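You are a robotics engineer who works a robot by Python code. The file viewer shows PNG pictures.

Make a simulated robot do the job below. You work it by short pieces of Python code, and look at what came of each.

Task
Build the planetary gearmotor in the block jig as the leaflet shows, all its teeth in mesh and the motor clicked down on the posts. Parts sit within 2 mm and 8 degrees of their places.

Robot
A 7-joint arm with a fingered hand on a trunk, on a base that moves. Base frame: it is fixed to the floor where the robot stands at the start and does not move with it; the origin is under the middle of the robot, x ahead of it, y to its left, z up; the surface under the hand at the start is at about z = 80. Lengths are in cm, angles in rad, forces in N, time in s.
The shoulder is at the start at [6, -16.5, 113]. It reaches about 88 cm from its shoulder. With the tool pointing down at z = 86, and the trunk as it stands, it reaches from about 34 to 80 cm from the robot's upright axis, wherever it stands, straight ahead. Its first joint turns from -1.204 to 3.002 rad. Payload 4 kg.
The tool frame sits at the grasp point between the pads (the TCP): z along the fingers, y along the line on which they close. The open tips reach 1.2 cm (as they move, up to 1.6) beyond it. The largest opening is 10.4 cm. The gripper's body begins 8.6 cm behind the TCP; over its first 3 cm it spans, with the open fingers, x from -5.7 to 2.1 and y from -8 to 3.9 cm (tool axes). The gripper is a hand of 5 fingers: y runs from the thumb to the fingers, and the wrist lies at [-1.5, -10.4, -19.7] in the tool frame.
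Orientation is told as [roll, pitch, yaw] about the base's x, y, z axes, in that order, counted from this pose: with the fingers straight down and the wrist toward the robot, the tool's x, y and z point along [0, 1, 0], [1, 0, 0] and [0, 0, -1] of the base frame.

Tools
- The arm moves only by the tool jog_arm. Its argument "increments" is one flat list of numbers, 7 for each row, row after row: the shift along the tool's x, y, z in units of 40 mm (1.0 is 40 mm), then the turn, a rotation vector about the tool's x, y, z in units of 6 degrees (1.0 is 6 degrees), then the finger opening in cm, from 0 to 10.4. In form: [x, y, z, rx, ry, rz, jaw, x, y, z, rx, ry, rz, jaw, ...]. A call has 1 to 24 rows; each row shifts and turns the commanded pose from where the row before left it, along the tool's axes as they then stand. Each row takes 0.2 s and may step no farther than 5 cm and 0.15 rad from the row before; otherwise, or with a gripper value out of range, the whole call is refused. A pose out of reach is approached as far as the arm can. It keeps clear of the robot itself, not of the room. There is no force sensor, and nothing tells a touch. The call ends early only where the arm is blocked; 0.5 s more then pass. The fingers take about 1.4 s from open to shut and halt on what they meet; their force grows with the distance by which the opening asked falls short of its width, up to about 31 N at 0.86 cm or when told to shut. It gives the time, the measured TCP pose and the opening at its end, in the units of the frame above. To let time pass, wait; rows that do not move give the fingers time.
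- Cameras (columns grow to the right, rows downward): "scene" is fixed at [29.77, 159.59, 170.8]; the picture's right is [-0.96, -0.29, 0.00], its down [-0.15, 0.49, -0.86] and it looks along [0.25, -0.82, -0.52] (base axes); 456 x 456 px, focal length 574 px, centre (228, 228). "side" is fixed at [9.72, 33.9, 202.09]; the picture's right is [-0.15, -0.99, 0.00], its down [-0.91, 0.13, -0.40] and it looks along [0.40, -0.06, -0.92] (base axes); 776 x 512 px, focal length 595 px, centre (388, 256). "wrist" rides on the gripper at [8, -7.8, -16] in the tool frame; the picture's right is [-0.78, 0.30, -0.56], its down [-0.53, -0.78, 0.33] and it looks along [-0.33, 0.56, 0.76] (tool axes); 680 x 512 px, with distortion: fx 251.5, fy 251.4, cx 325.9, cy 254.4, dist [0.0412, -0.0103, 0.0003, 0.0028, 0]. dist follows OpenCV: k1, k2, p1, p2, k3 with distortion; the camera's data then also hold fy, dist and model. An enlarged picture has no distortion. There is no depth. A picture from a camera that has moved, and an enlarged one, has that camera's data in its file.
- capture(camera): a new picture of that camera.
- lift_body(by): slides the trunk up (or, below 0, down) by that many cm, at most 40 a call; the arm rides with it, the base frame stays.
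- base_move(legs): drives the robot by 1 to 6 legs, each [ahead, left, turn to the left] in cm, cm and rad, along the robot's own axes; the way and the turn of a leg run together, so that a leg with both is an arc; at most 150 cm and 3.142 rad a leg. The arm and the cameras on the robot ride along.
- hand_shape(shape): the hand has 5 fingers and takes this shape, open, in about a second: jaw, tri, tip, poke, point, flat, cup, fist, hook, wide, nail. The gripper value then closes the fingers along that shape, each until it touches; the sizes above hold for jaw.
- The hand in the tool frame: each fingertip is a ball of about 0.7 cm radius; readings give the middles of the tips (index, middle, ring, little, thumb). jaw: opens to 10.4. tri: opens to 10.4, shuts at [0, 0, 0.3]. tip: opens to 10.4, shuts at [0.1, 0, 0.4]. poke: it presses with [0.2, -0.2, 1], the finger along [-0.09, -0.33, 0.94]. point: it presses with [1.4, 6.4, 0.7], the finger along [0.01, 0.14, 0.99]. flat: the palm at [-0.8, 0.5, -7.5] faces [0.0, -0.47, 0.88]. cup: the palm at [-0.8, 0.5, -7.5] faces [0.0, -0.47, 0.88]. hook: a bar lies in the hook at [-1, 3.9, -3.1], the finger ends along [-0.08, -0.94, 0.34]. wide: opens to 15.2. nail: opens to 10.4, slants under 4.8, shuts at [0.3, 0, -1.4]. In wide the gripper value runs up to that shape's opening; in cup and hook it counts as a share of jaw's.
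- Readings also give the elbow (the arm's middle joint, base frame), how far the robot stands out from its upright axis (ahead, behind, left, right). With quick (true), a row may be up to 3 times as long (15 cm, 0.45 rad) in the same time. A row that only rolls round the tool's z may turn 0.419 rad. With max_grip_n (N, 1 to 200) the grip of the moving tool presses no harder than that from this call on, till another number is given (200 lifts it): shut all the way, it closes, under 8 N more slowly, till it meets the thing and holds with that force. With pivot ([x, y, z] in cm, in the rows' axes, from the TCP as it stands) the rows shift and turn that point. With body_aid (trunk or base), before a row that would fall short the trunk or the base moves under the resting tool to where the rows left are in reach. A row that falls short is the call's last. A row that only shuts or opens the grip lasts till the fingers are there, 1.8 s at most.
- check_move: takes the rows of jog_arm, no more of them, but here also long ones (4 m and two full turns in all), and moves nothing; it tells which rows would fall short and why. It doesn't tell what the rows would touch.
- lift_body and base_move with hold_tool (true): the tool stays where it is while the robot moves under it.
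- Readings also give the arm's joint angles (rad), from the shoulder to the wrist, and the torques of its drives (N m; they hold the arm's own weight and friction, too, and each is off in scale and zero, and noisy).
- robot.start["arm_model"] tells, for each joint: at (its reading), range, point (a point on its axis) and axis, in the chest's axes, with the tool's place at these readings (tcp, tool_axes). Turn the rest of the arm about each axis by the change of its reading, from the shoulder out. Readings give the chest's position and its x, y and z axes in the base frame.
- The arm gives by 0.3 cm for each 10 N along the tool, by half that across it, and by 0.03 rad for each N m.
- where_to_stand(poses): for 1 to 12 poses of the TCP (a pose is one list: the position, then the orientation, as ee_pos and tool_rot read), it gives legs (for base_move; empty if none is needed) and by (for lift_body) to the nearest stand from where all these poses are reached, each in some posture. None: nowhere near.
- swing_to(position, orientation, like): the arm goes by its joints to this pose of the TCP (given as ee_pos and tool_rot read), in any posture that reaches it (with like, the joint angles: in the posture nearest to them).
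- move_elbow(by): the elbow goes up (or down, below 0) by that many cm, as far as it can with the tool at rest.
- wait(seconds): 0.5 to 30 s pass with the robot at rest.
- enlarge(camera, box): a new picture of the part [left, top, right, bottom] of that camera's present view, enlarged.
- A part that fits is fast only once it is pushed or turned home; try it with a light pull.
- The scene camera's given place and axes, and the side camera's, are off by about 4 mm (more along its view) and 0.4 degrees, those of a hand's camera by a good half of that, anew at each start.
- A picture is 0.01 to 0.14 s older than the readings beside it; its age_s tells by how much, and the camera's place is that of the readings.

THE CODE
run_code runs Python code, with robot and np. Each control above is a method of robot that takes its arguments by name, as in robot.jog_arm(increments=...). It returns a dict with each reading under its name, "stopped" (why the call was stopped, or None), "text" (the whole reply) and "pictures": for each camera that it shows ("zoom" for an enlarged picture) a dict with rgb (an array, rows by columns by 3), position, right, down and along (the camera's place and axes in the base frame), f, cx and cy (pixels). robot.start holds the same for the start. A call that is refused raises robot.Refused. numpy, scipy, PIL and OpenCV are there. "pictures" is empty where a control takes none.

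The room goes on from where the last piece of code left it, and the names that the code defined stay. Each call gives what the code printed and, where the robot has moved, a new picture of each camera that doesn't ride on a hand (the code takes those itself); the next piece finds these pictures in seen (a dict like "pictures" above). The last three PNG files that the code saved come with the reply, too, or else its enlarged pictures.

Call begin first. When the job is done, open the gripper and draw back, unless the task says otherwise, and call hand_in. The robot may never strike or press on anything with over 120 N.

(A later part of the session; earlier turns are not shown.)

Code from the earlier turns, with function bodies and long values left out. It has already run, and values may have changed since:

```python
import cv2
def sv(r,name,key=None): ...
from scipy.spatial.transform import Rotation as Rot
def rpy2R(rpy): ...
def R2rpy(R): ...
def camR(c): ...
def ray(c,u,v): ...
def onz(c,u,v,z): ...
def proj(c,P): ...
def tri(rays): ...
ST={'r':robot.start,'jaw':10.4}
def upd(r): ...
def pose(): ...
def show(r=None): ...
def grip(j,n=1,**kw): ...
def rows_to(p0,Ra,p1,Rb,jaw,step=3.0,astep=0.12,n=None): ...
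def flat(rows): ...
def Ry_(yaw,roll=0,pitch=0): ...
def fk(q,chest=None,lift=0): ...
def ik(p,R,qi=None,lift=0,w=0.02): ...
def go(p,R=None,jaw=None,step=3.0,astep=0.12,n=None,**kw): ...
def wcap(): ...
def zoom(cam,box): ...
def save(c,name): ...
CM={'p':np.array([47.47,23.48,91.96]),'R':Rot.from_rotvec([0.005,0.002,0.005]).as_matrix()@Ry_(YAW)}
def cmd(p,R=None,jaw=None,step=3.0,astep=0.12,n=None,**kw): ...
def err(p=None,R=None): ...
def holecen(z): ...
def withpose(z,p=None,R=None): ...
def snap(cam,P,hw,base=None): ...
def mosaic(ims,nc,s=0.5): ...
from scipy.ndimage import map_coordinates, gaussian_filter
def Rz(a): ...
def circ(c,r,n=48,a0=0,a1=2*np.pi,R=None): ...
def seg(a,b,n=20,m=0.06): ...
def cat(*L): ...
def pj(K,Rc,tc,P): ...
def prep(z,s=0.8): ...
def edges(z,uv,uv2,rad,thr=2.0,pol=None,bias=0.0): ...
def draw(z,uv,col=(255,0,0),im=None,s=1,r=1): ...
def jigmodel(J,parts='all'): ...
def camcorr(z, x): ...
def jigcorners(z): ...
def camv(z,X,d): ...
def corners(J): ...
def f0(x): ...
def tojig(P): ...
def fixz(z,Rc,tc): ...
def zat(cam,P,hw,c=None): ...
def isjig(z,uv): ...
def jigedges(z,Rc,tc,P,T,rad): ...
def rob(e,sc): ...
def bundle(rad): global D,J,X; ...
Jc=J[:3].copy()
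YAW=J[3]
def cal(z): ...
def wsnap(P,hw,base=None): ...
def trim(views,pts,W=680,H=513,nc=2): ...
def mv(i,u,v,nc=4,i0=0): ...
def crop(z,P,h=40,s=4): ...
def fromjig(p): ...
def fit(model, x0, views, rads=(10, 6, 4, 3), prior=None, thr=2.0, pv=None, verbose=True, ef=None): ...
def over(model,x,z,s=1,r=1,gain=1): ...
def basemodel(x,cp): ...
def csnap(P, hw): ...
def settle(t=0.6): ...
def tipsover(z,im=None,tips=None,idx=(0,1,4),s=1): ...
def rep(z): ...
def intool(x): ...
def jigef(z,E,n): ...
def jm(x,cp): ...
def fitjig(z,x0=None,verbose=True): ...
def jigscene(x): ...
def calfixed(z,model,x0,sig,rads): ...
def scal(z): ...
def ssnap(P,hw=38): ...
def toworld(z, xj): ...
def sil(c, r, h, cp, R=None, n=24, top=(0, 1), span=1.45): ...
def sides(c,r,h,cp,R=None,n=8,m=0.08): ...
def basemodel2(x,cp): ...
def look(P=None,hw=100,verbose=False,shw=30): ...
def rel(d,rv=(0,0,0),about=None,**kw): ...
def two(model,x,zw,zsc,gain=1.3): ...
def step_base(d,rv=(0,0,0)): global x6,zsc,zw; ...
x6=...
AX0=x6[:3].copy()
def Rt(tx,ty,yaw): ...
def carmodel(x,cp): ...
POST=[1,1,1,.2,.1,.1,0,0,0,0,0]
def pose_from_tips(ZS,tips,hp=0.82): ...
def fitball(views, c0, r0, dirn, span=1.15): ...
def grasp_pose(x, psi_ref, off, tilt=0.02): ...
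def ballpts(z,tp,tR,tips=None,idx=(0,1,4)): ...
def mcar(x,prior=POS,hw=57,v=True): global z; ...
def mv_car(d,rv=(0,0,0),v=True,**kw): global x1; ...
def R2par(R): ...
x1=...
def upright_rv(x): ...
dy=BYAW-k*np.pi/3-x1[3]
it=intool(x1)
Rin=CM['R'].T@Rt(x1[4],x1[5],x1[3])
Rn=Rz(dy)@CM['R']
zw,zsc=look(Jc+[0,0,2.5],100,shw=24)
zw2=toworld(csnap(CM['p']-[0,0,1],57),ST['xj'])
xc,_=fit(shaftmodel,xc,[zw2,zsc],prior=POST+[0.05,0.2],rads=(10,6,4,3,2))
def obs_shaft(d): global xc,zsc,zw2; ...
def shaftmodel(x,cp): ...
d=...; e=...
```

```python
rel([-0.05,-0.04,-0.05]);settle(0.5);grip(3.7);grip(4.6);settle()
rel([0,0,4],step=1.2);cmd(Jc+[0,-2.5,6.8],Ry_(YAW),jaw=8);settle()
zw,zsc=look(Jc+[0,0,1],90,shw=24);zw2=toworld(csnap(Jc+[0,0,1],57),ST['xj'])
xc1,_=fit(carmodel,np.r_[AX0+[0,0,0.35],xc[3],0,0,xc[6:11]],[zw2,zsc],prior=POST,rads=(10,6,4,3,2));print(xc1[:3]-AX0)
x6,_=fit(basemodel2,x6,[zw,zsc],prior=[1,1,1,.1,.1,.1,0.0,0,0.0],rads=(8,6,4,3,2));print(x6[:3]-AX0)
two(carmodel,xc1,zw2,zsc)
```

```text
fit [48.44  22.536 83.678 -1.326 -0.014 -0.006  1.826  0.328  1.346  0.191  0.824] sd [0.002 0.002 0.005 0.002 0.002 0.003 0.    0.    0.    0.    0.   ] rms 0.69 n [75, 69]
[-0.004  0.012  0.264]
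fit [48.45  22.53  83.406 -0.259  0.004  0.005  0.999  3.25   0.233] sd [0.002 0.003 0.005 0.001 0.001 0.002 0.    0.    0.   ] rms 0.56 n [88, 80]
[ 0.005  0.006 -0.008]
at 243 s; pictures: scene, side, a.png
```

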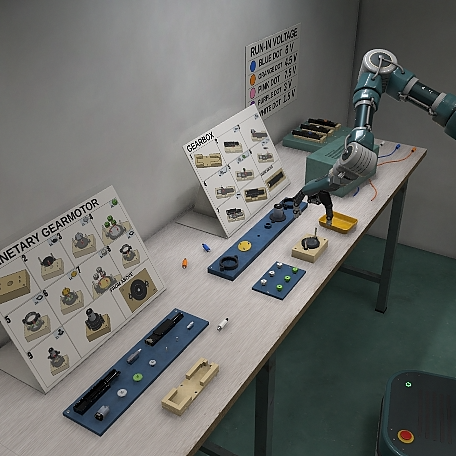

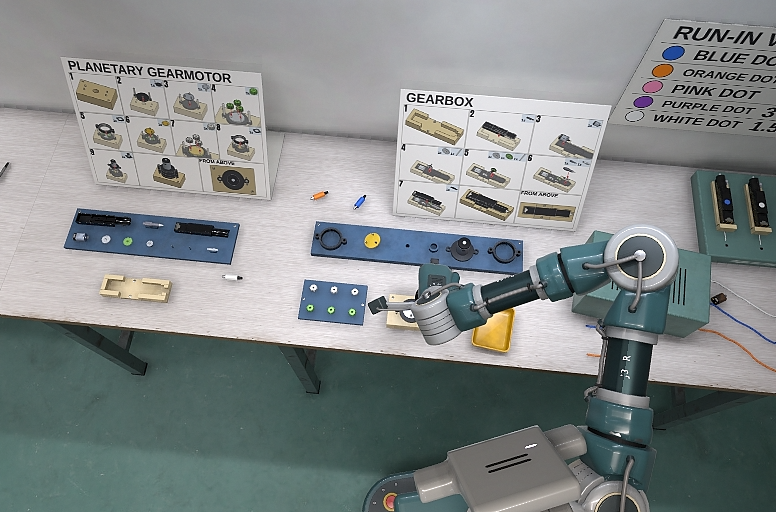

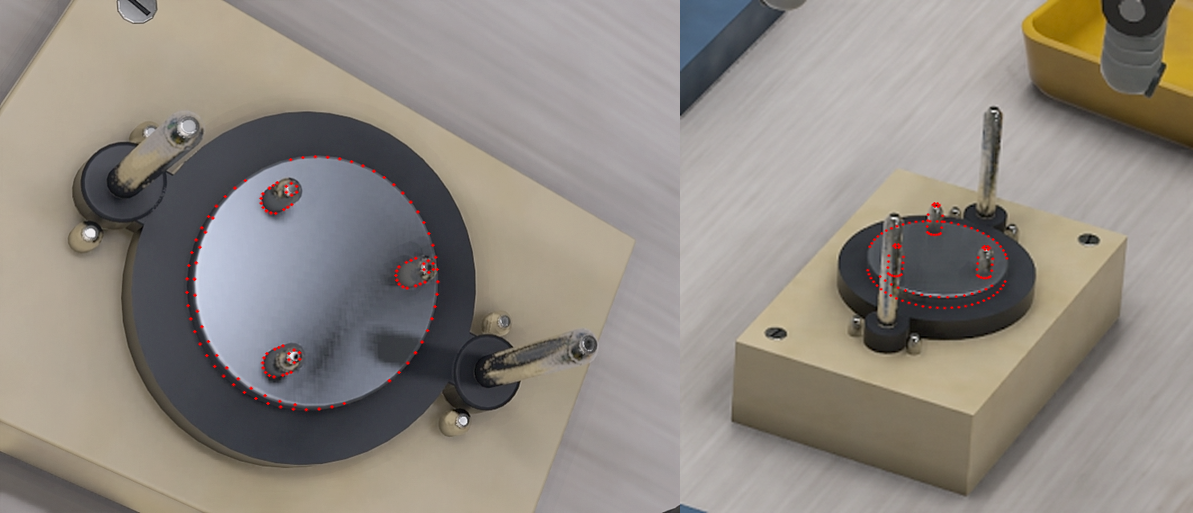

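```python
AX0=x6[:3].copy();BYAW=x6[3]
rel([0,0,3]);upd(robot.hand_shape(shape='tip'));ST['jaw']=6
off=np.array([1.1,-0.8,-1.0])
G0={'g1':[51.6,44.2,83],'g2':[50.45,39.9,83],'g3':[49.3,35.6,83],'w1':[55.97,43.06,83],'w2':[54.83,38.75,83],'w3':[53.69,34.44,83]}
G0={k:np.array(v)+off for k,v in G0.items()}
WG={k:[] for k in G0}
for p,y in [([53,30,89],YAW),([56,33,87],0.4),([52,38,87],0.0)]:
    cmd(p,Ry_(y),jaw=6);settle();w=cal(wcap())
    for k in G0: WG[k].append(wsnap(G0[k],35,w))
cmd([53,30,89],Ry_(YAW));settle()
for k in G0: WG[k].append(ssnap(G0[k],12))
save(mosaic(WG['g3'],2,1),'a.png');save(mosaic(sum([WG[k] for k in G0],[]),4,0.5),'b.png')
```

```text
at 254 s; pictures: scene, side, a.png, b.png
```

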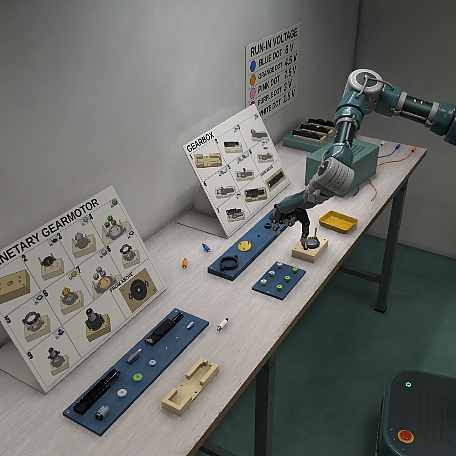

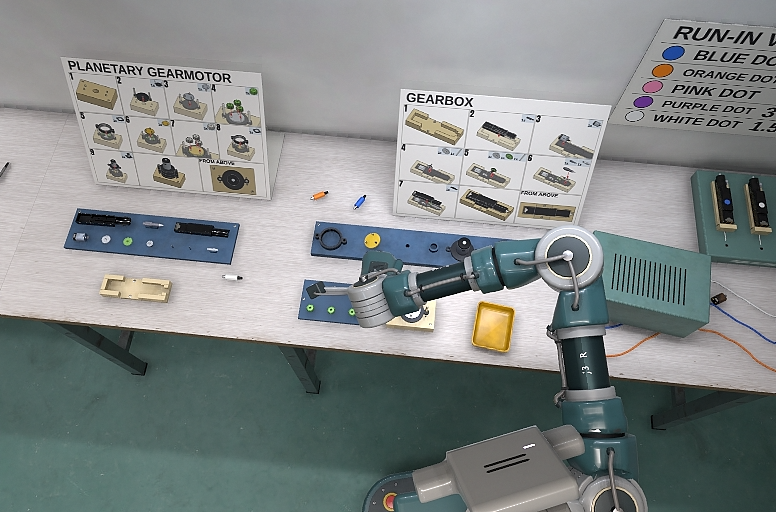

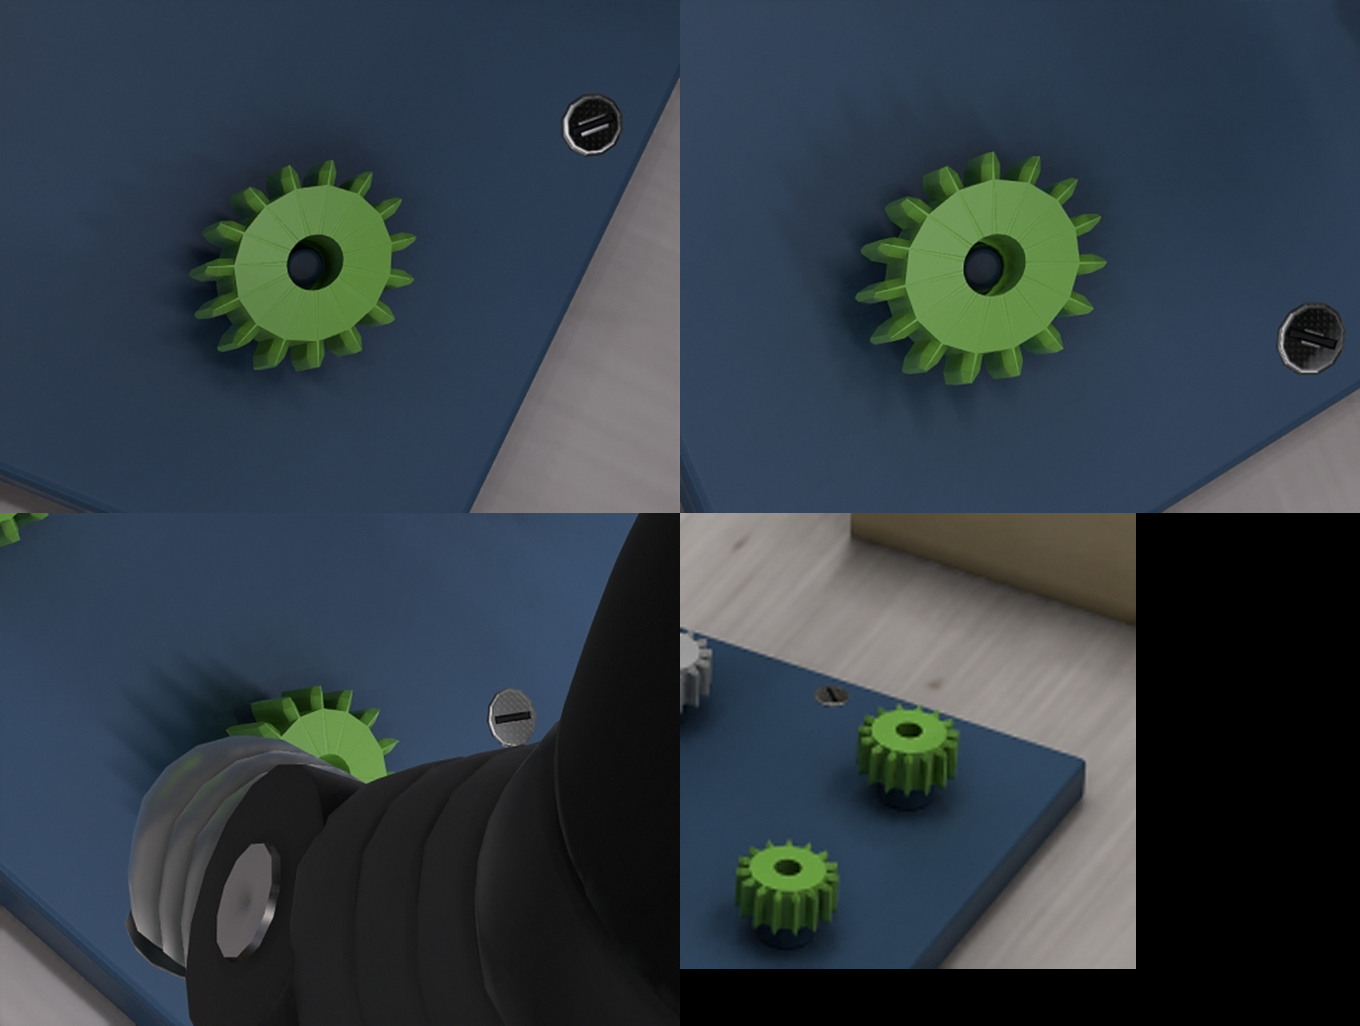

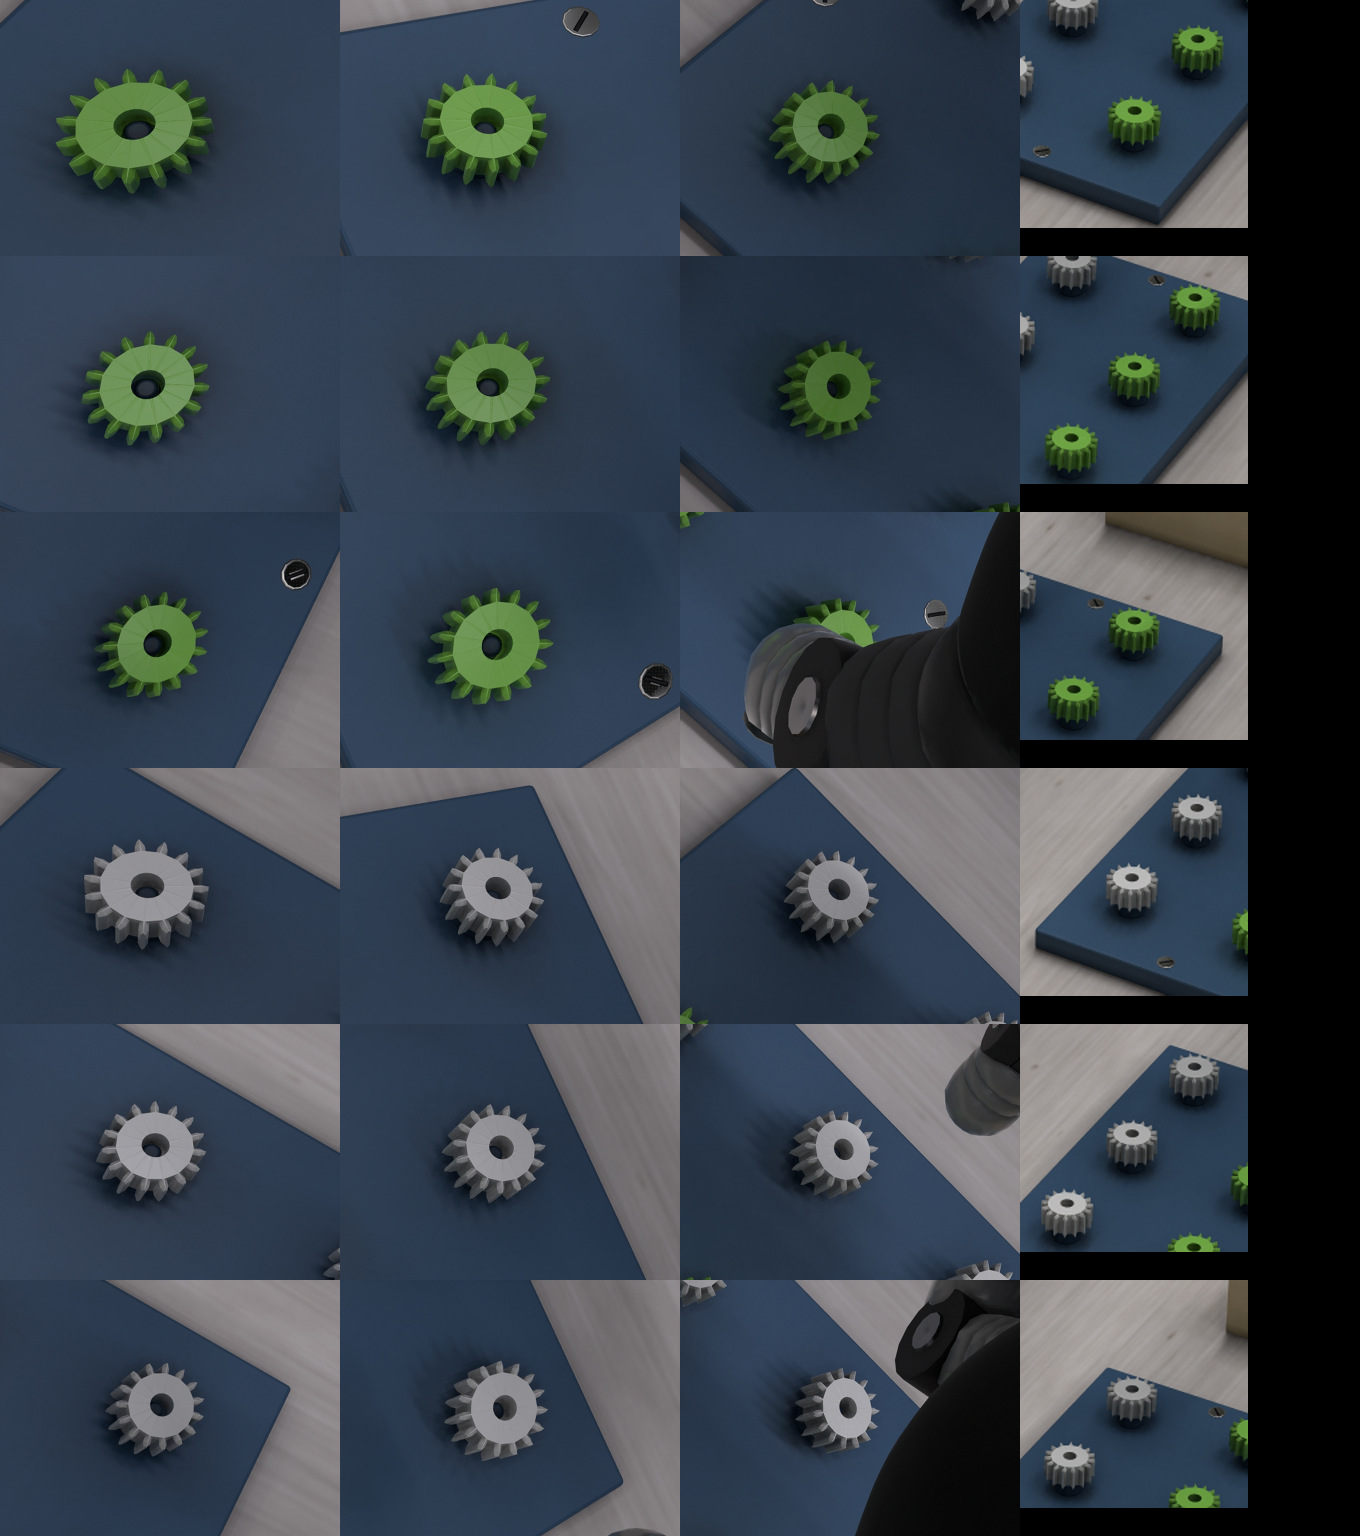

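```python
PIT=2*np.pi/15
def gearmodel(x,cp):
    cx,cy,cz,ph,tx,ty,rr,rh=x[:8];R=Rt(tx,ty,ph);c=np.array([cx,cy,cz])
    a=np.arange(15)*PIT;A=np.c_[np.cos(a),np.sin(a),0*a]*rr;B=np.roll(A,-1,0)
    P=np.vstack([A+(B-A)*t for t in (0.4,0.5,0.6)])@R.T+c;T=np.vstack([(B-A)/np.linalg.norm(B[0]-A[0])]*3)@R.T
    H=circ(c,rh,24,R=R)
    # normal points to the left of the tangent in the picture; bright face lies inside the polygon and outside the hole
    return np.vstack([P,H[0]]),np.vstack([T,H[1]]),np.r_[np.full(45,GP),np.full(24,-GP)]
GP=1
def gmask(z,col):
    im=z['rgb'].astype(float)
    if col=='g': return (im[...,1]-0.5*(im[...,0]+im[...,2]))/(im.sum(-1)+20)
    return im.mean(-1)/100
def gphase(z,x,col,sector=None):
    R=Rt(x[4],x[5],0);a=np.linspace(0,2*np.pi,360,endpoint=False);m=gaussian_filter(z['rgb'].astype(float)[...,1],0.8);s=0
    for r in (0.70,0.74,0.78):
        P=x[:3]+np.c_[r*np.cos(a),r*np.sin(a),0*a-0.07]@R.T;uv=proj(z,P);s=s+map_coordinates(m,[uv[:,1]-.5,uv[:,0]-.5],order=1)
    from scipy.ndimage import uniform_filter1d
    s=s-uniform_filter1d(s,24,mode='wrap');F=(s*np.exp(15j*a)).sum();return np.angle(F)/15,abs(F)/360
def holeinit(z,P,col):
    g=gaussian_filter(z['rgb'][...,1].astype(float),1);u,v=proj(z,P)[0];k=z['f']/np.linalg.norm(P-z['position'])
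    yy,xx=np.mgrid[:g.shape[0],:g.shape[1]];near=np.hypot(xx-u,yy-v)<1.2*k
    m=((g>0.8*np.percentile(g[near],90))&near).astype(np.uint8);m=cv2.morphologyEx(m,cv2.MORPH_OPEN,np.ones((int(k*.12)|1,)*2,np.uint8))
    cs,_=cv2.findContours(m,cv2.RETR_EXTERNAL,cv2.CHAIN_APPROX_NONE);cn=max(cs,key=cv2.contourArea);M=cv2.moments(cn);return M['m10']/M['m00']+.5,M['m01']/M['m00']+.5
GX={};ims=[]
for k in G0:
    vs=[z for i,z in enumerate(WG[k]) if not(i==2 and k=='g3')]
    p,res=tri([ray(z,*holeinit(z,G0[k],k[0])) for z in vs]);x=np.r_[p,0,0,0,0.62,0.22];x[3]=gphase(vs[0],x,k[0])[0]
    x,v2=fit(gearmodel,x,vs,prior=[1,1,1,0,0,0,.1,.1],pv=0.06,rads=(10,6,4),verbose=False);phs=[gphase(z,x,k[0]) for z in v2[:-1]]
    x[3]=np.angle(sum(np.exp(15j*a) for a,b in phs))/15
    x,v2=fit(gearmodel,x,v2,prior=[1,1,1,0,.05,.05,.1,.1],pv=0.06,rads=(3,2));print(k,np.round(phs,3).tolist());GX[k]=x
    for z in (v2[0],v2[1],v2[-1]): ims.append(draw(z,proj(z,x[:3]+np.array([[.85*np.cos(x[3]+i*PIT),.85*np.sin(x[3]+i*PIT),-0.05] for i in range(15)])),(255,255,0),over(gearmodel,x,z,r=1.5),r=2))
save(mosaic(ims[6:12],3,0.75),'a.png')
```

```text
fit [52.539 43.609 82.195  0.035 -0.001  0.006  0.633  0.222] sd [0.034 0.033 0.061 0.    0.006 0.006 0.002 0.001] rms 0.44 n [5, 51, 41, 29]
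g1 [[-0.126, 20.954], [0.058, 58.202], [0.058, 43.442]]
fit [51.402 39.32  82.273 -0.133 -0.002  0.002  0.631  0.222] sd [0.033 0.036 0.067 0.    0.006 0.007 0.002 0.001] rms 0.33 n [53, 40, 37, 32]
g2 [[-0.134, 54.189], [-0.132, 46.613], [-0.131, 35.627]]
fit [50.065 35.073 83.304  0.188 -0.006 -0.008  0.6    0.211] sd [0.04  0.05  0.088 0.    0.016 0.015 0.003 0.002] rms 0.39 n [9, 47, 3]
g3 [[-0.137, 5.444], [0.094, 46.198]]
fit [57.007 42.498 82.208  0.056 -0.002  0.004  0.633  0.221] sd [0.039 0.033 0.06  0.    0.004 0.005 0.002 0.001] rms 0.42 n [42, 49, 44, 31]
w1 [[0.055, 57.857], [0.057, 60.2], [0.056, 52.729]]
fit [55.862 38.15  82.226 -0.135 -0.006  0.006  0.632  0.222] sd [0.04  0.037 0.068 0.    0.005 0.005 0.002 0.001] rms 0.43 n [53, 50, 47, 26]
w2 [[-0.137, 55.714], [-0.134, 54.424], [-0.134, 51.721]]
fit [54.402 34.078 83.005  0.095  0.009 -0.008  0.611  0.213] sd [0.042 0.05  0.084 0.    0.01  0.01  0.003 0.002] rms 0.54 n [57, 5, 13, 12]
w3 [[0.092, 47.572], [-0.112, 11.196], [0.101, 6.804]]
at 254 s; pictures: a.png
```

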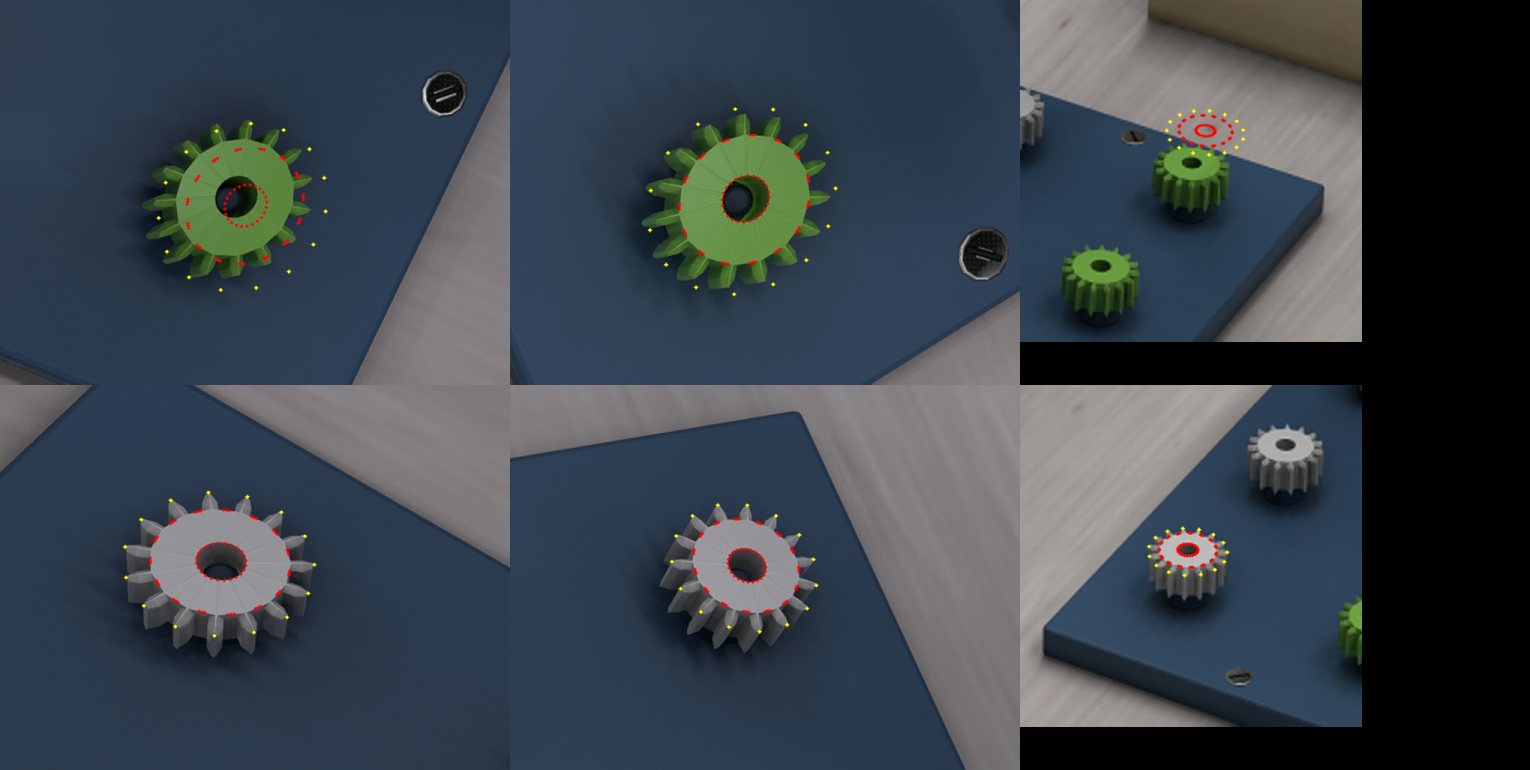

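```python
GX['g3']=np.r_[50.27,35.0,82.22,0.094,0,0,0.632,0.222];GX['w3']=np.r_[54.72,33.83,82.22,0.092,0,0,0.632,0.222]
Sd=robot.start['pictures']['side']
RL0=np.array([68.0,37.4,82.8]);RR0=onz(Sd,506,250,83.7)+off;M0=onz(Sd,461,248,83.5)+off;print(RR0,M0)
WL=[];WR=[];WM=[]
for p,y in [([66,35,89],YAW),([69.5,31,89],0.3)]:
    cmd(p,Ry_(y),jaw=8);settle();WL.append(wsnap(RL0,70))
cmd([62,25,94],Ry_(YAW));WL.append(ssnap(RL0,19))
for p,y in [([59,8,93],YAW),([58,-1,90],YAW),([61,-5,93],0.1)]:
    cmd(p,Ry_(y),jaw=8);settle();w=cal(wcap());WR.append(wsnap(RR0,65,w));WM.append(wsnap(M0+[0,0,1],70,w))
cmd([55,0,97],Ry_(YAW));settle();WR.append(ssnap(RR0,19));WM.append(ssnap(M0+[0,0,1],19))
def bright(z,g=1.7): return np.clip(255*(z['rgb']/255.)**(1/g),0,255)
save(mosaic([bright(z) for z in WL],2,1),'a.png');save(mosaic([bright(z) for z in WR],2,1),'b.png');save(mosaic([bright(z) for z in WM],2,1),'c.png')
```

```text
[59.588 -0.161 82.7  ] [61.588  9.408 82.5  ]
at 268 s; pictures: scene, side, a.png, b.png, c.png
```

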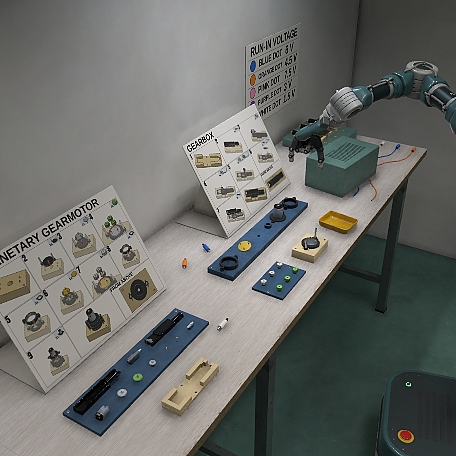

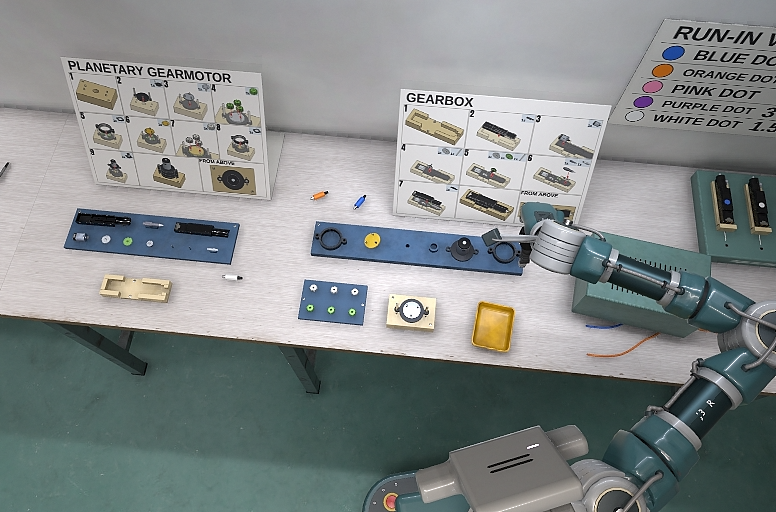

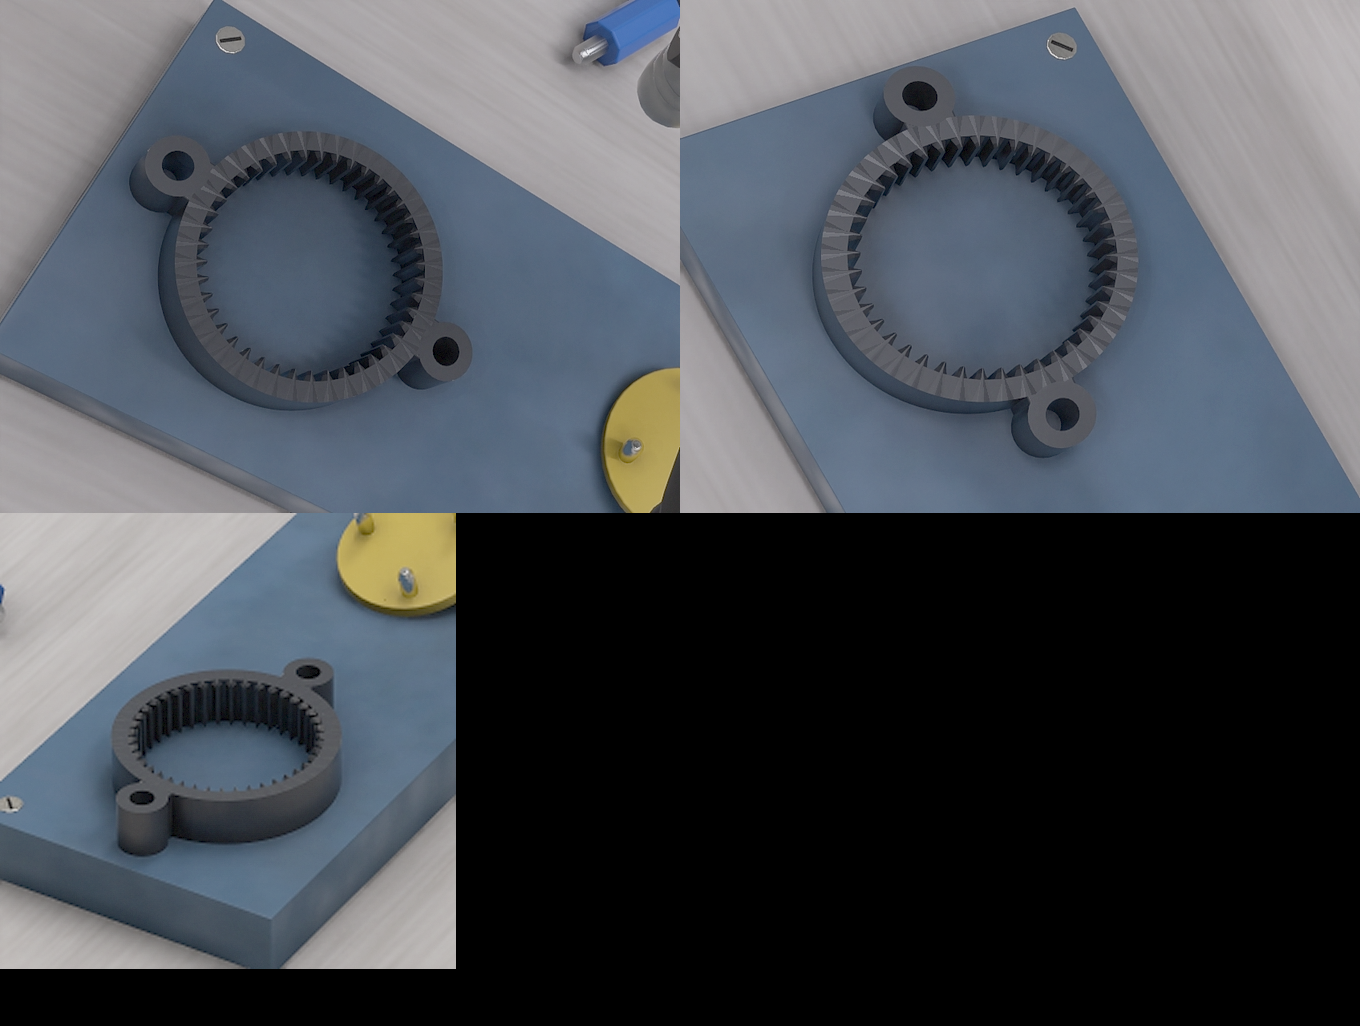

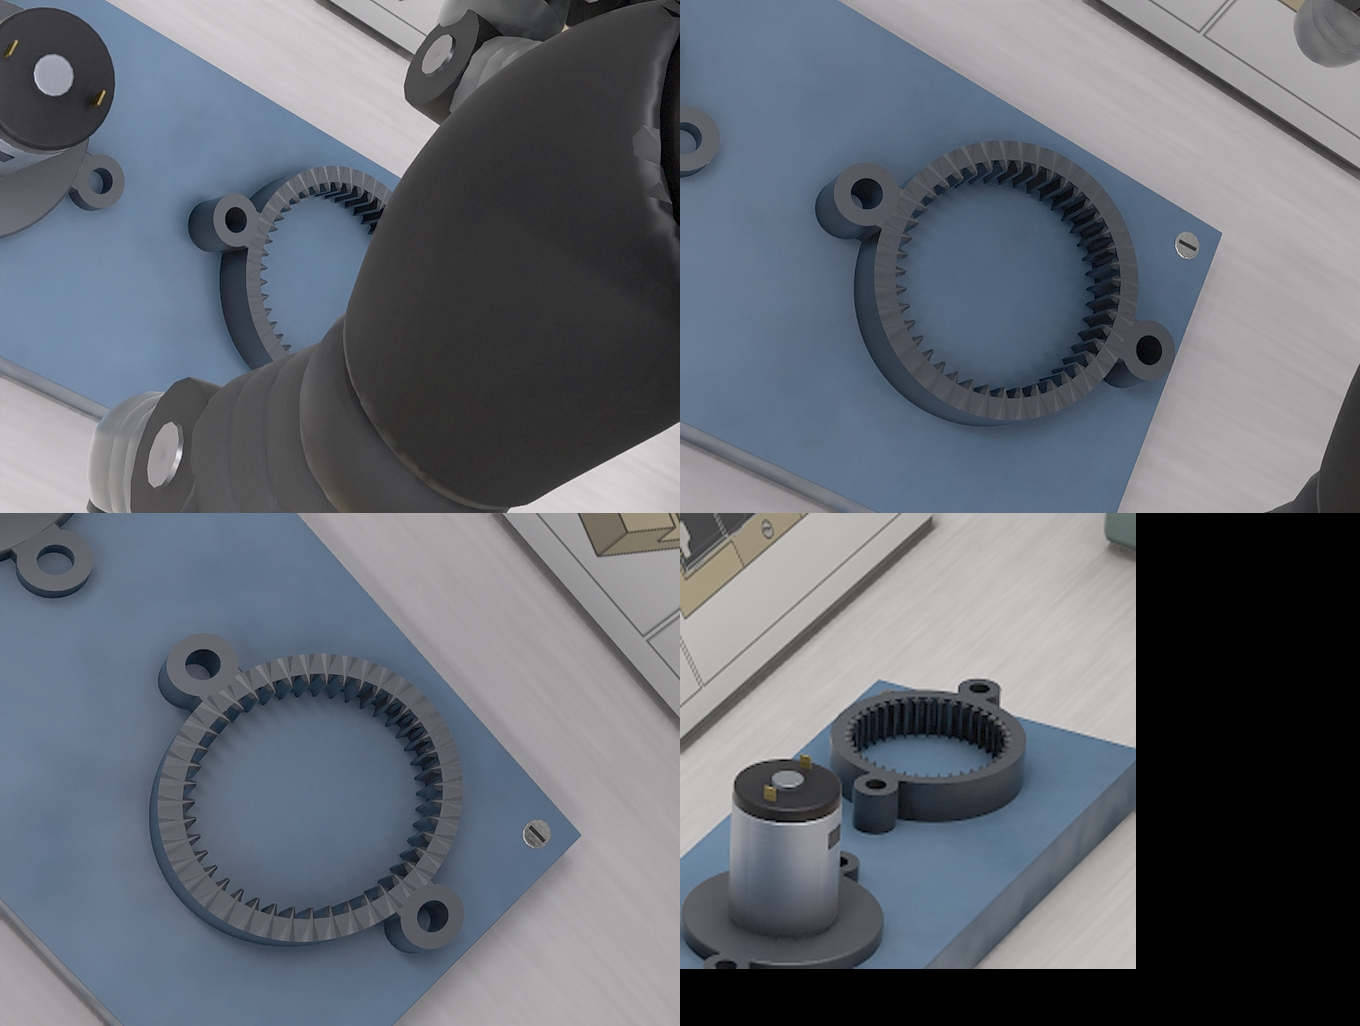

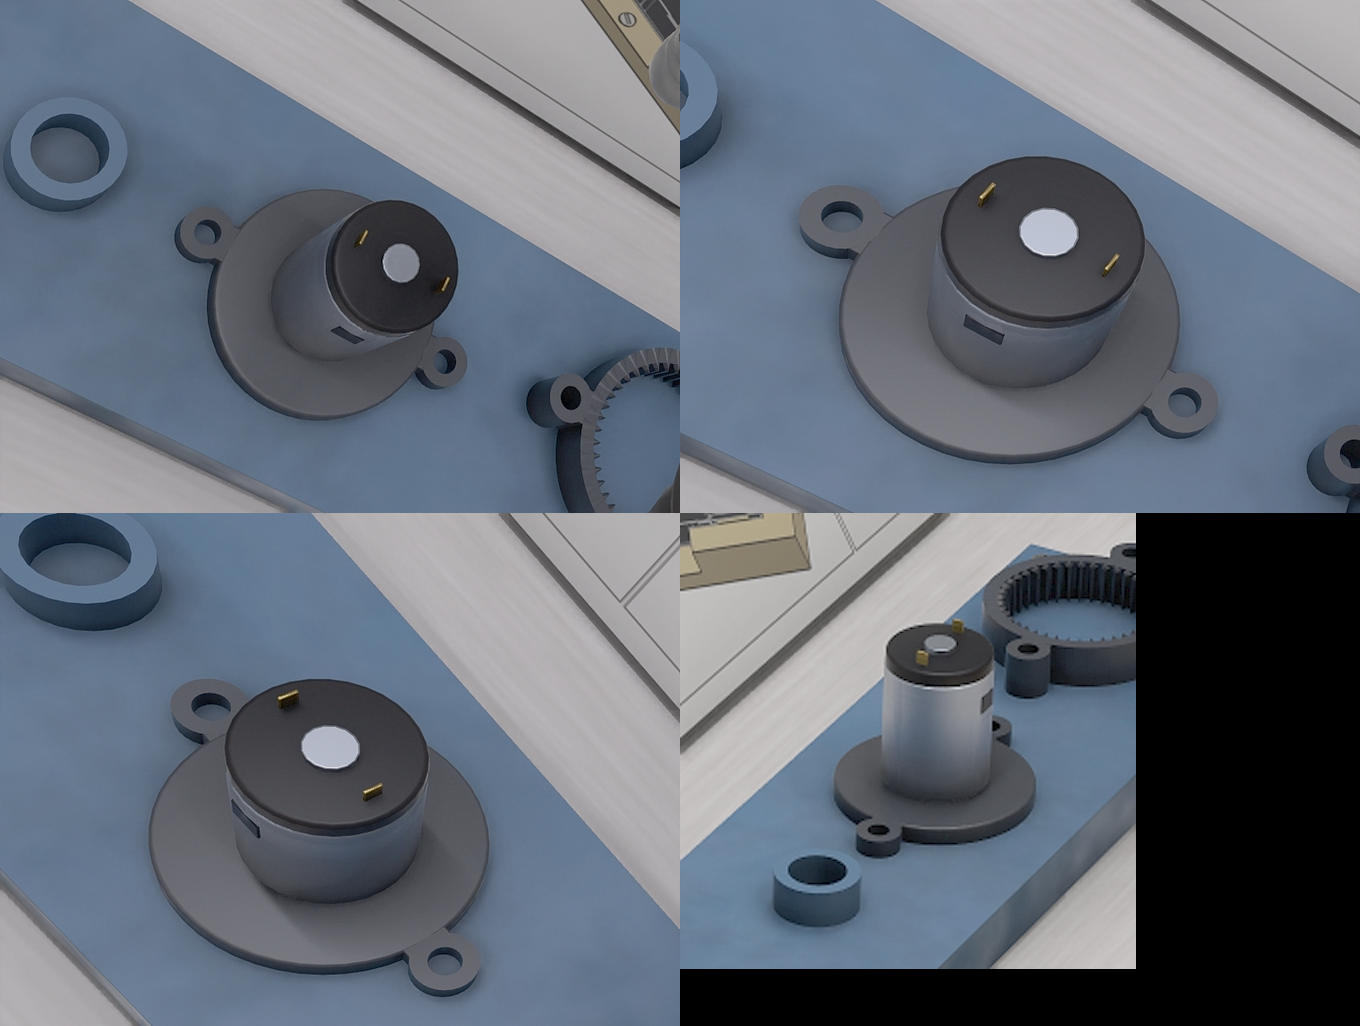

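```python
def ringmodel(x,cp):
    cx,cy,cz,yaw,tx,ty,Ro,h,de,re,rh=x[:11];R=Rt(tx,ty,yaw);c=np.array([cx,cy,cz])
    P,T=cat(*sil(c,Ro,h,cp,R,36));L=[]
    q=(P-c)@R;vis=np.abs(q[:,0])>0.85
    for sg in (1,-1):
        e=c+sg*R[:,1]*de
        E=cat(*sil(e,re,h,cp,R,10),*sides(e,re,h,cp,R,4));q=(E[0]-e)@R
        ve=q[:,1]*sg>-0.25
        # drop points hidden behind the ring's body
        dd=E[0]-cp;t=((c-cp)@R[:,2])/(dd@R[:,2]);Q=(cp+dd*t[:,None]-c)@R;ve&=np.hypot(Q[:,0],Q[:,1])>Ro+0.05
        L+=[E,circ(e,rh,16,R=R)];vis=np.r_[vis,ve,np.ones(16,bool)]
    P,T=cat((P,T),*L);return P,T,np.zeros(len(P)),vis
def earinit(vs,a,b):
    A=trim(vs,a)[0];B=trim(vs,b)[0];d=A-B;return np.r_[(A+B)/2,np.arctan2(-d[0],d[1]),0,0]
x0=np.r_[earinit(WL,[(178,165),(920,96),(142,798)],[(446,351),(1063,413),(308,672)]),2.6,1.15,3.1,0.56,0.27];print(x0)
xL,WL2=fit(ringmodel,x0,WL,prior=[1,1,1,.1,0,0,.1,.2,.1,.1,.1],pv=0.06,rads=(8,6,4,3,2),thr=1.2)
x0=np.r_[earinit(WR,[(235,219),(866,193),(203,664),(876,785)],[None,(1149,350),(432,915),(980,688)]),xL[6:]];print(x0)
xR,WR2=fit(ringmodel,x0,WR[1:],prior=[1,1,1,.1,0,0,.1,.2,.1,.1,.1],pv=0.06,rads=(8,6,4,3,2),thr=1.2)
def rectify(z,c,R,half=3.9,n=600,g=1.7):
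    s=np.linspace(-half,half,n);X,Y=np.meshgrid(s,s);P=np.array(c)+np.c_[-Y.ravel(),-X.ravel(),0*X.ravel()]@R.T;uv=proj(z,P)-0.5
    return cv2.remap(bright(z,g).astype(np.uint8),uv[:,0].reshape(n,n).astype(np.float32),uv[:,1].reshape(n,n).astype(np.float32),cv2.INTER_CUBIC)
def rphase(z,x,rs=(2.05,2.1,2.15),dz=-0.03):
    R=Rt(x[4],x[5],x[3]);a=np.linspace(0,2*np.pi,840,endpoint=False);m=gaussian_filter(z['rgb'].astype(float)[...,0],0.6);s=0
    for r in rs:
        uv=proj(z,x[:3]+np.c_[r*np.cos(a),r*np.sin(a),0*a+dz]@R.T);s=s+map_coordinates(m,[uv[:,1]-.5,uv[:,0]-.5],order=1)
    F=np.array([(s*np.exp(1j*k*a)).sum() for k in range(30,55)]);k=np.abs(F).argmax();return k+30,np.degrees(np.angle(F[k])/(k+30)),np.abs(F[k])/840
print([rphase(z,xL) for z in WL2[:2]],[rphase(z,xR) for z in WR2[:2]])
ims=[]
for z,x in [(WL2[1],xL),(WR2[1],xR)]:
    im=rectify(z,x[:3],Rz(x[3]),n=680)
    for k in range(42):
        a=k*2*np.pi/42;cv2.circle(im,(int(339.5-1.9*np.sin(a)*679/7.8+.5),int(339.5-1.9*np.cos(a)*679/7.8+.5)),2,(255,0,0),-1)
    ims.append(im)
save(np.hstack(ims),'a.png');save(mosaic([over(ringmodel,xL,z,gain=1.6) for z in WL2]+[over(ringmodel,xR,WR2[0],gain=1.6)],2,1),'b.png')
```

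```text
[67.985 37.532 83.074 -0.357  0.     0.     2.6    1.15   3.1    0.56   0.27 ]
fit [67.99  37.522 83.038 -0.356  0.     0.     2.591  1.182  3.09   0.573  0.28 ] sd [0.036 0.042 0.046 0.001 0.    0.    0.004 0.006 0.004 0.002 0.002] rms 0.29 n [101, 99, 89]
[59.077 -0.066 82.985 -0.258  0.     0.     2.591  1.182  3.09   0.573  0.28 ]
fit [59.067 -0.075 83.002 -0.256  0.     0.     2.59   1.181  3.088  0.574  0.282] sd [0.036 0.044 0.049 0.    0.    0.    0.005 0.007 0.005 0.002 0.001] rms 0.36 n [109, 115, 74]
[(np.int64(42), np.float64(-4.181469036104883), np.float64(7.868693432129571)), (np.int64(42), np.float64(-4.233790969160923), np.float64(10.27301591975801))] [(np.int64(42), np.float64(-4.224337757362411), np.float64(8.916413672960156)), (np.int64(42), np.float64(-4.0993639282243235), np.float64(9.545885862559109))]
at 268 s; pictures: a.png, b.png
```

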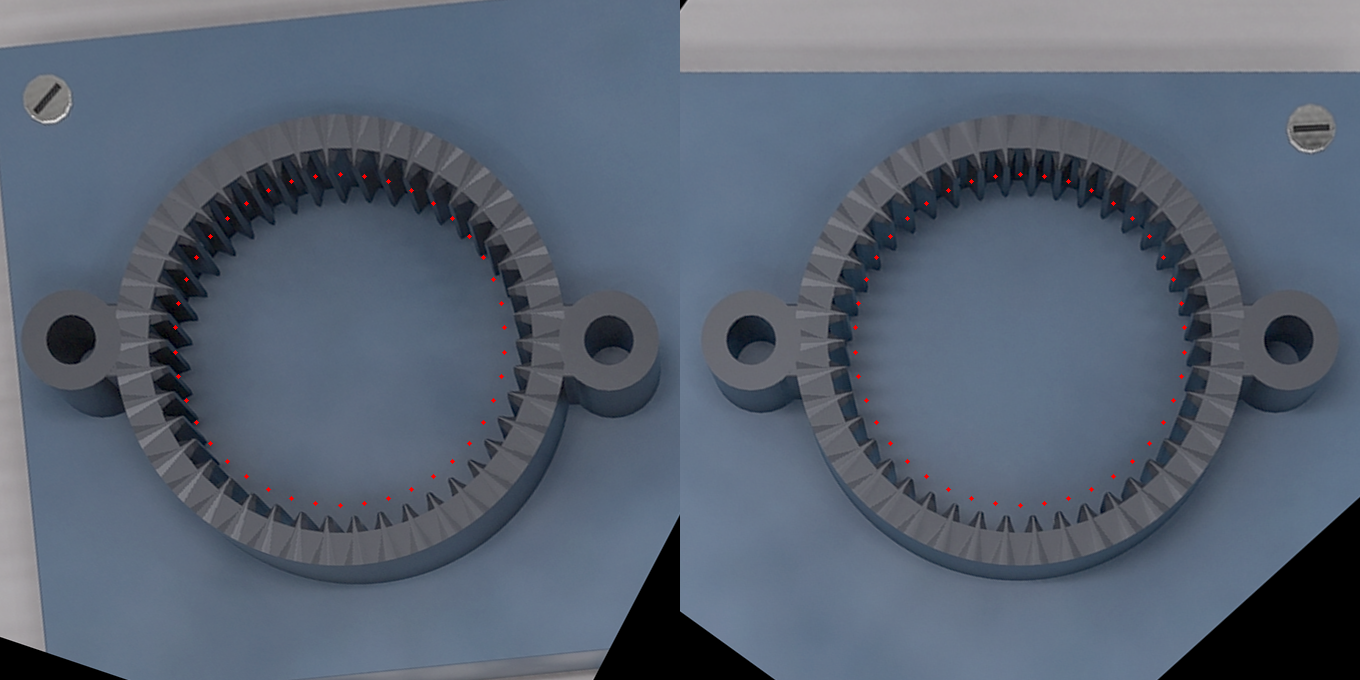

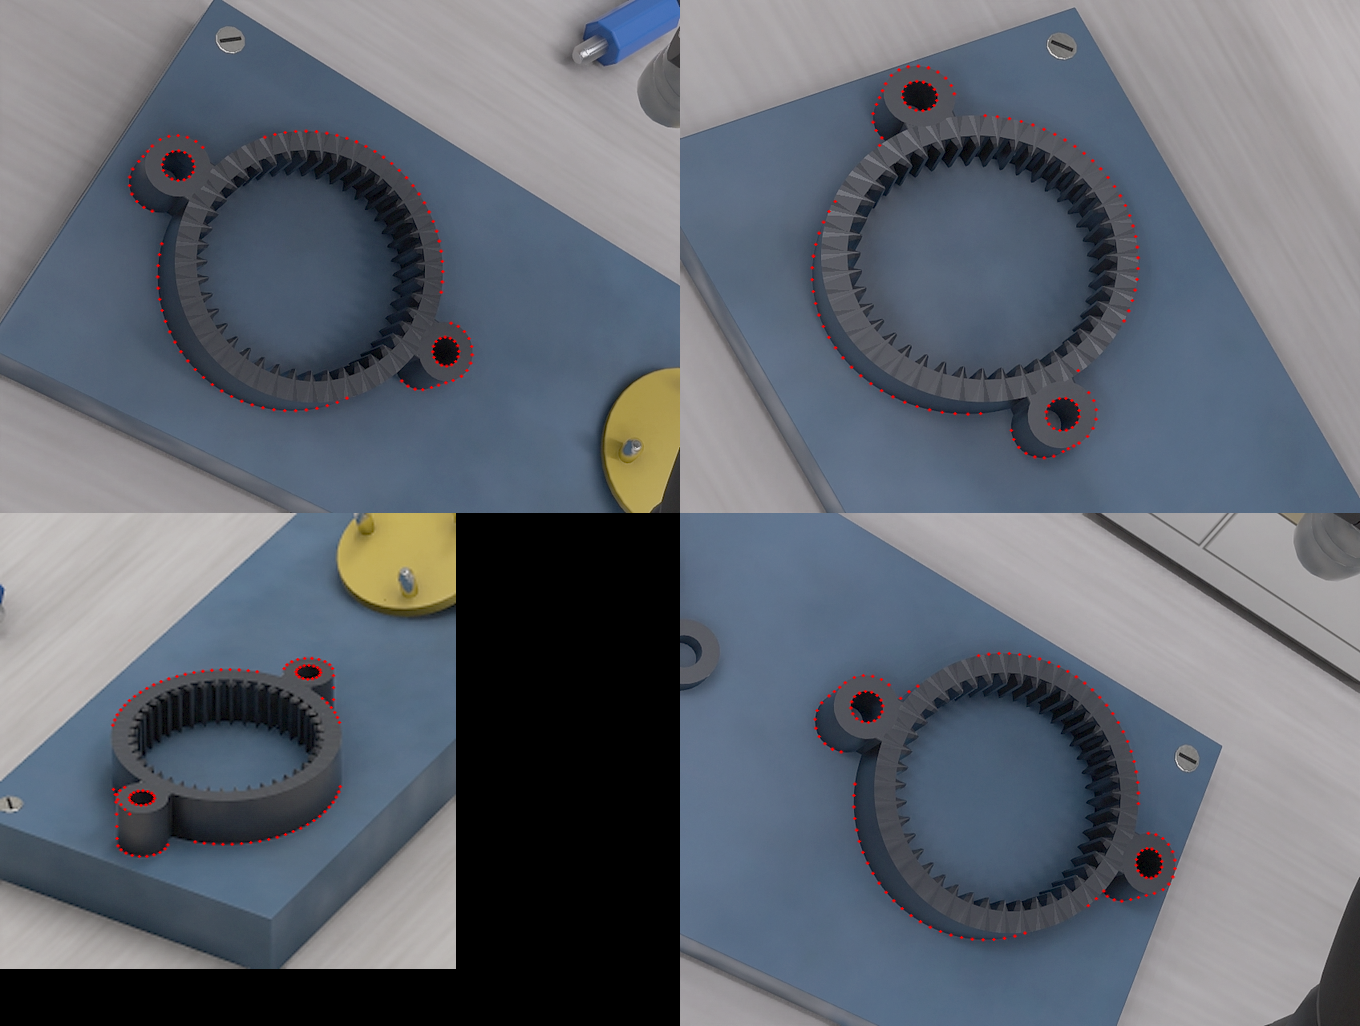

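```python
def wrapp(a,p): return (a+p/2)%p-p/2
OFFG=np.array([-0.10,-0.05,-0.17])
GPOS=[1,1,1,0,0,0,0,0];GPOST=[1,1,1,0,.15,.15,0,0]
def fitgear(x,views,prior=GPOST,rads=(14,10,6,4,3),init=False,col='g'):
    x=np.array(x,float)
    if init:
        z=views[0];u,v=holeinit(z,x[:3],col);o,d=ray(z,u,v);x[:3]=o+d*((x[:3]-o)@d)
    x,_=fit(gearmodel,x,views,prior=prior,rads=rads,verbose=False)
    x[3]+=wrapp(gphase(views[0],x,col)[0]-x[3],PIT)
    x,_=fit(gearmodel,x,views,prior=prior,rads=(3,2),verbose=False);return x
def gearover(x,z,s=1):
    R=Rt(x[4],x[5],x[3]);P=x[:3]+np.array([[.85*np.cos(i*PIT),.85*np.sin(i*PIT),-0.05] for i in range(15)])@R.T
    return draw(z,proj(z,P),(255,255,0),over(gearmodel,x,z,s=s,r=1),s=s,r=1.5)
def plan_gear(k,pin_world,psi_f):
    th=pin_world-BYAW;phi=BYAW-1.8*th
    # turn the final yaw by at most 6 degrees so that both pads meet a gap
    e=wrapp(phi-psi_f-PIT/4,PIT/2);psi_f+=e
    psi_p=YAW+0.15;psi_p+=wrapp(GX[k][3]-psi_p-(phi-psi_f),PIT)
    return psi_p,psi_f,phi
def pick_gear(k,psi_p,force=2.5):
    global xg,z
    x=GX[k].copy();x[4:]=[0,0,0.632,0.222];R=Ry_(psi_p)@Rot.from_rotvec([-0.02,0,0]).as_matrix()
    cmd(np.r_[x[:2],max(CM['p'][2],90)],R,jaw=3.0);cmd(x[:3]+[0,0,1.6],step=2);settle()
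    z=csnap(x[:3],35);x=fitgear(x,[z],GPOS,init=True,col=k[0]);print('far',intool(x),x[:4]-GX[k][:4])
    cmd(x[:3]-R@OFFG,step=0.6);settle()
    for i in range(3):
        z=csnap(x[:3],35);x=fitgear(x,[z],GPOS,col=k[0]);e=intool(x)-OFFG;print('near',intool(x))
        if np.abs(e).max()<0.055 or i==2: break
        rel(0.8*R@e);settle()
    xg=x
def close_gear(force=2.5,col='g'):
    global xg,z
    grip(2.2);grip(0,max_grip_n=force);settle(0.8)
    z=csnap(xg[:3],35);xg=fitgear(xg,[z],col=col);print('closed',ST['r']['width'],intool(xg),xg[3:6])
def mv_gear(d,rv=(0,0,0),col='g',**kw):
    global xg,z
    it=intool(xg);Rin=CM['R'].T@Rt(xg[4],xg[5],xg[3]);rel(d,rv,**kw);settle(0.5)
    z=csnap(CM['p'],35);xg=fitgear(np.r_[CM['p']+CM['R']@it,R2par(CM['R']@Rin),xg[6:]],[z],col=col);print('moved',ST['r']['width'],intool(xg),xg[3:6])
PINS=[xc1[3]+2*PIT*5,xc1[3],xc1[3]+PIT*5];print(PINS)
pp,pf,phi=plan_gear('g3',PINS[0],PINS[0]-np.pi);print(pp,pf,phi)
cmd([54,20,95],Ry_(YAW));pick_gear('g3',pp)
zsc=ssnap(xg[:3],15);tp=CM['p']+GX['g3'][:3]-xg[:3]
save(np.hstack([draw(z,ballpts(z,CM['p'],CM['R'],idx=(0,4)),(0,255,255),gearover(xg,z)),draw(zsc,ballpts(zsc,tp,CM['R'],idx=(0,4)),(0,255,255),gearover(GX['g3'],zsc,s=513/456),s=513/456)]),'a.png')
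```

```text
[np.float64(2.8630937986738223), np.float64(-1.3256964061125682), np.float64(0.768698696280627)]
-0.22015926535897945 -0.3272679956662984 -5.877415017008266
far [-0.269 -0.217  1.696] [-0.237 -0.222 -0.1   -0.001]
near [ 0.029 -0.04  -0.218]
near [-0.112  0.055 -0.204]
near [-0.094 -0.029 -0.187]
at 279 s; pictures: scene, side, a.png
```

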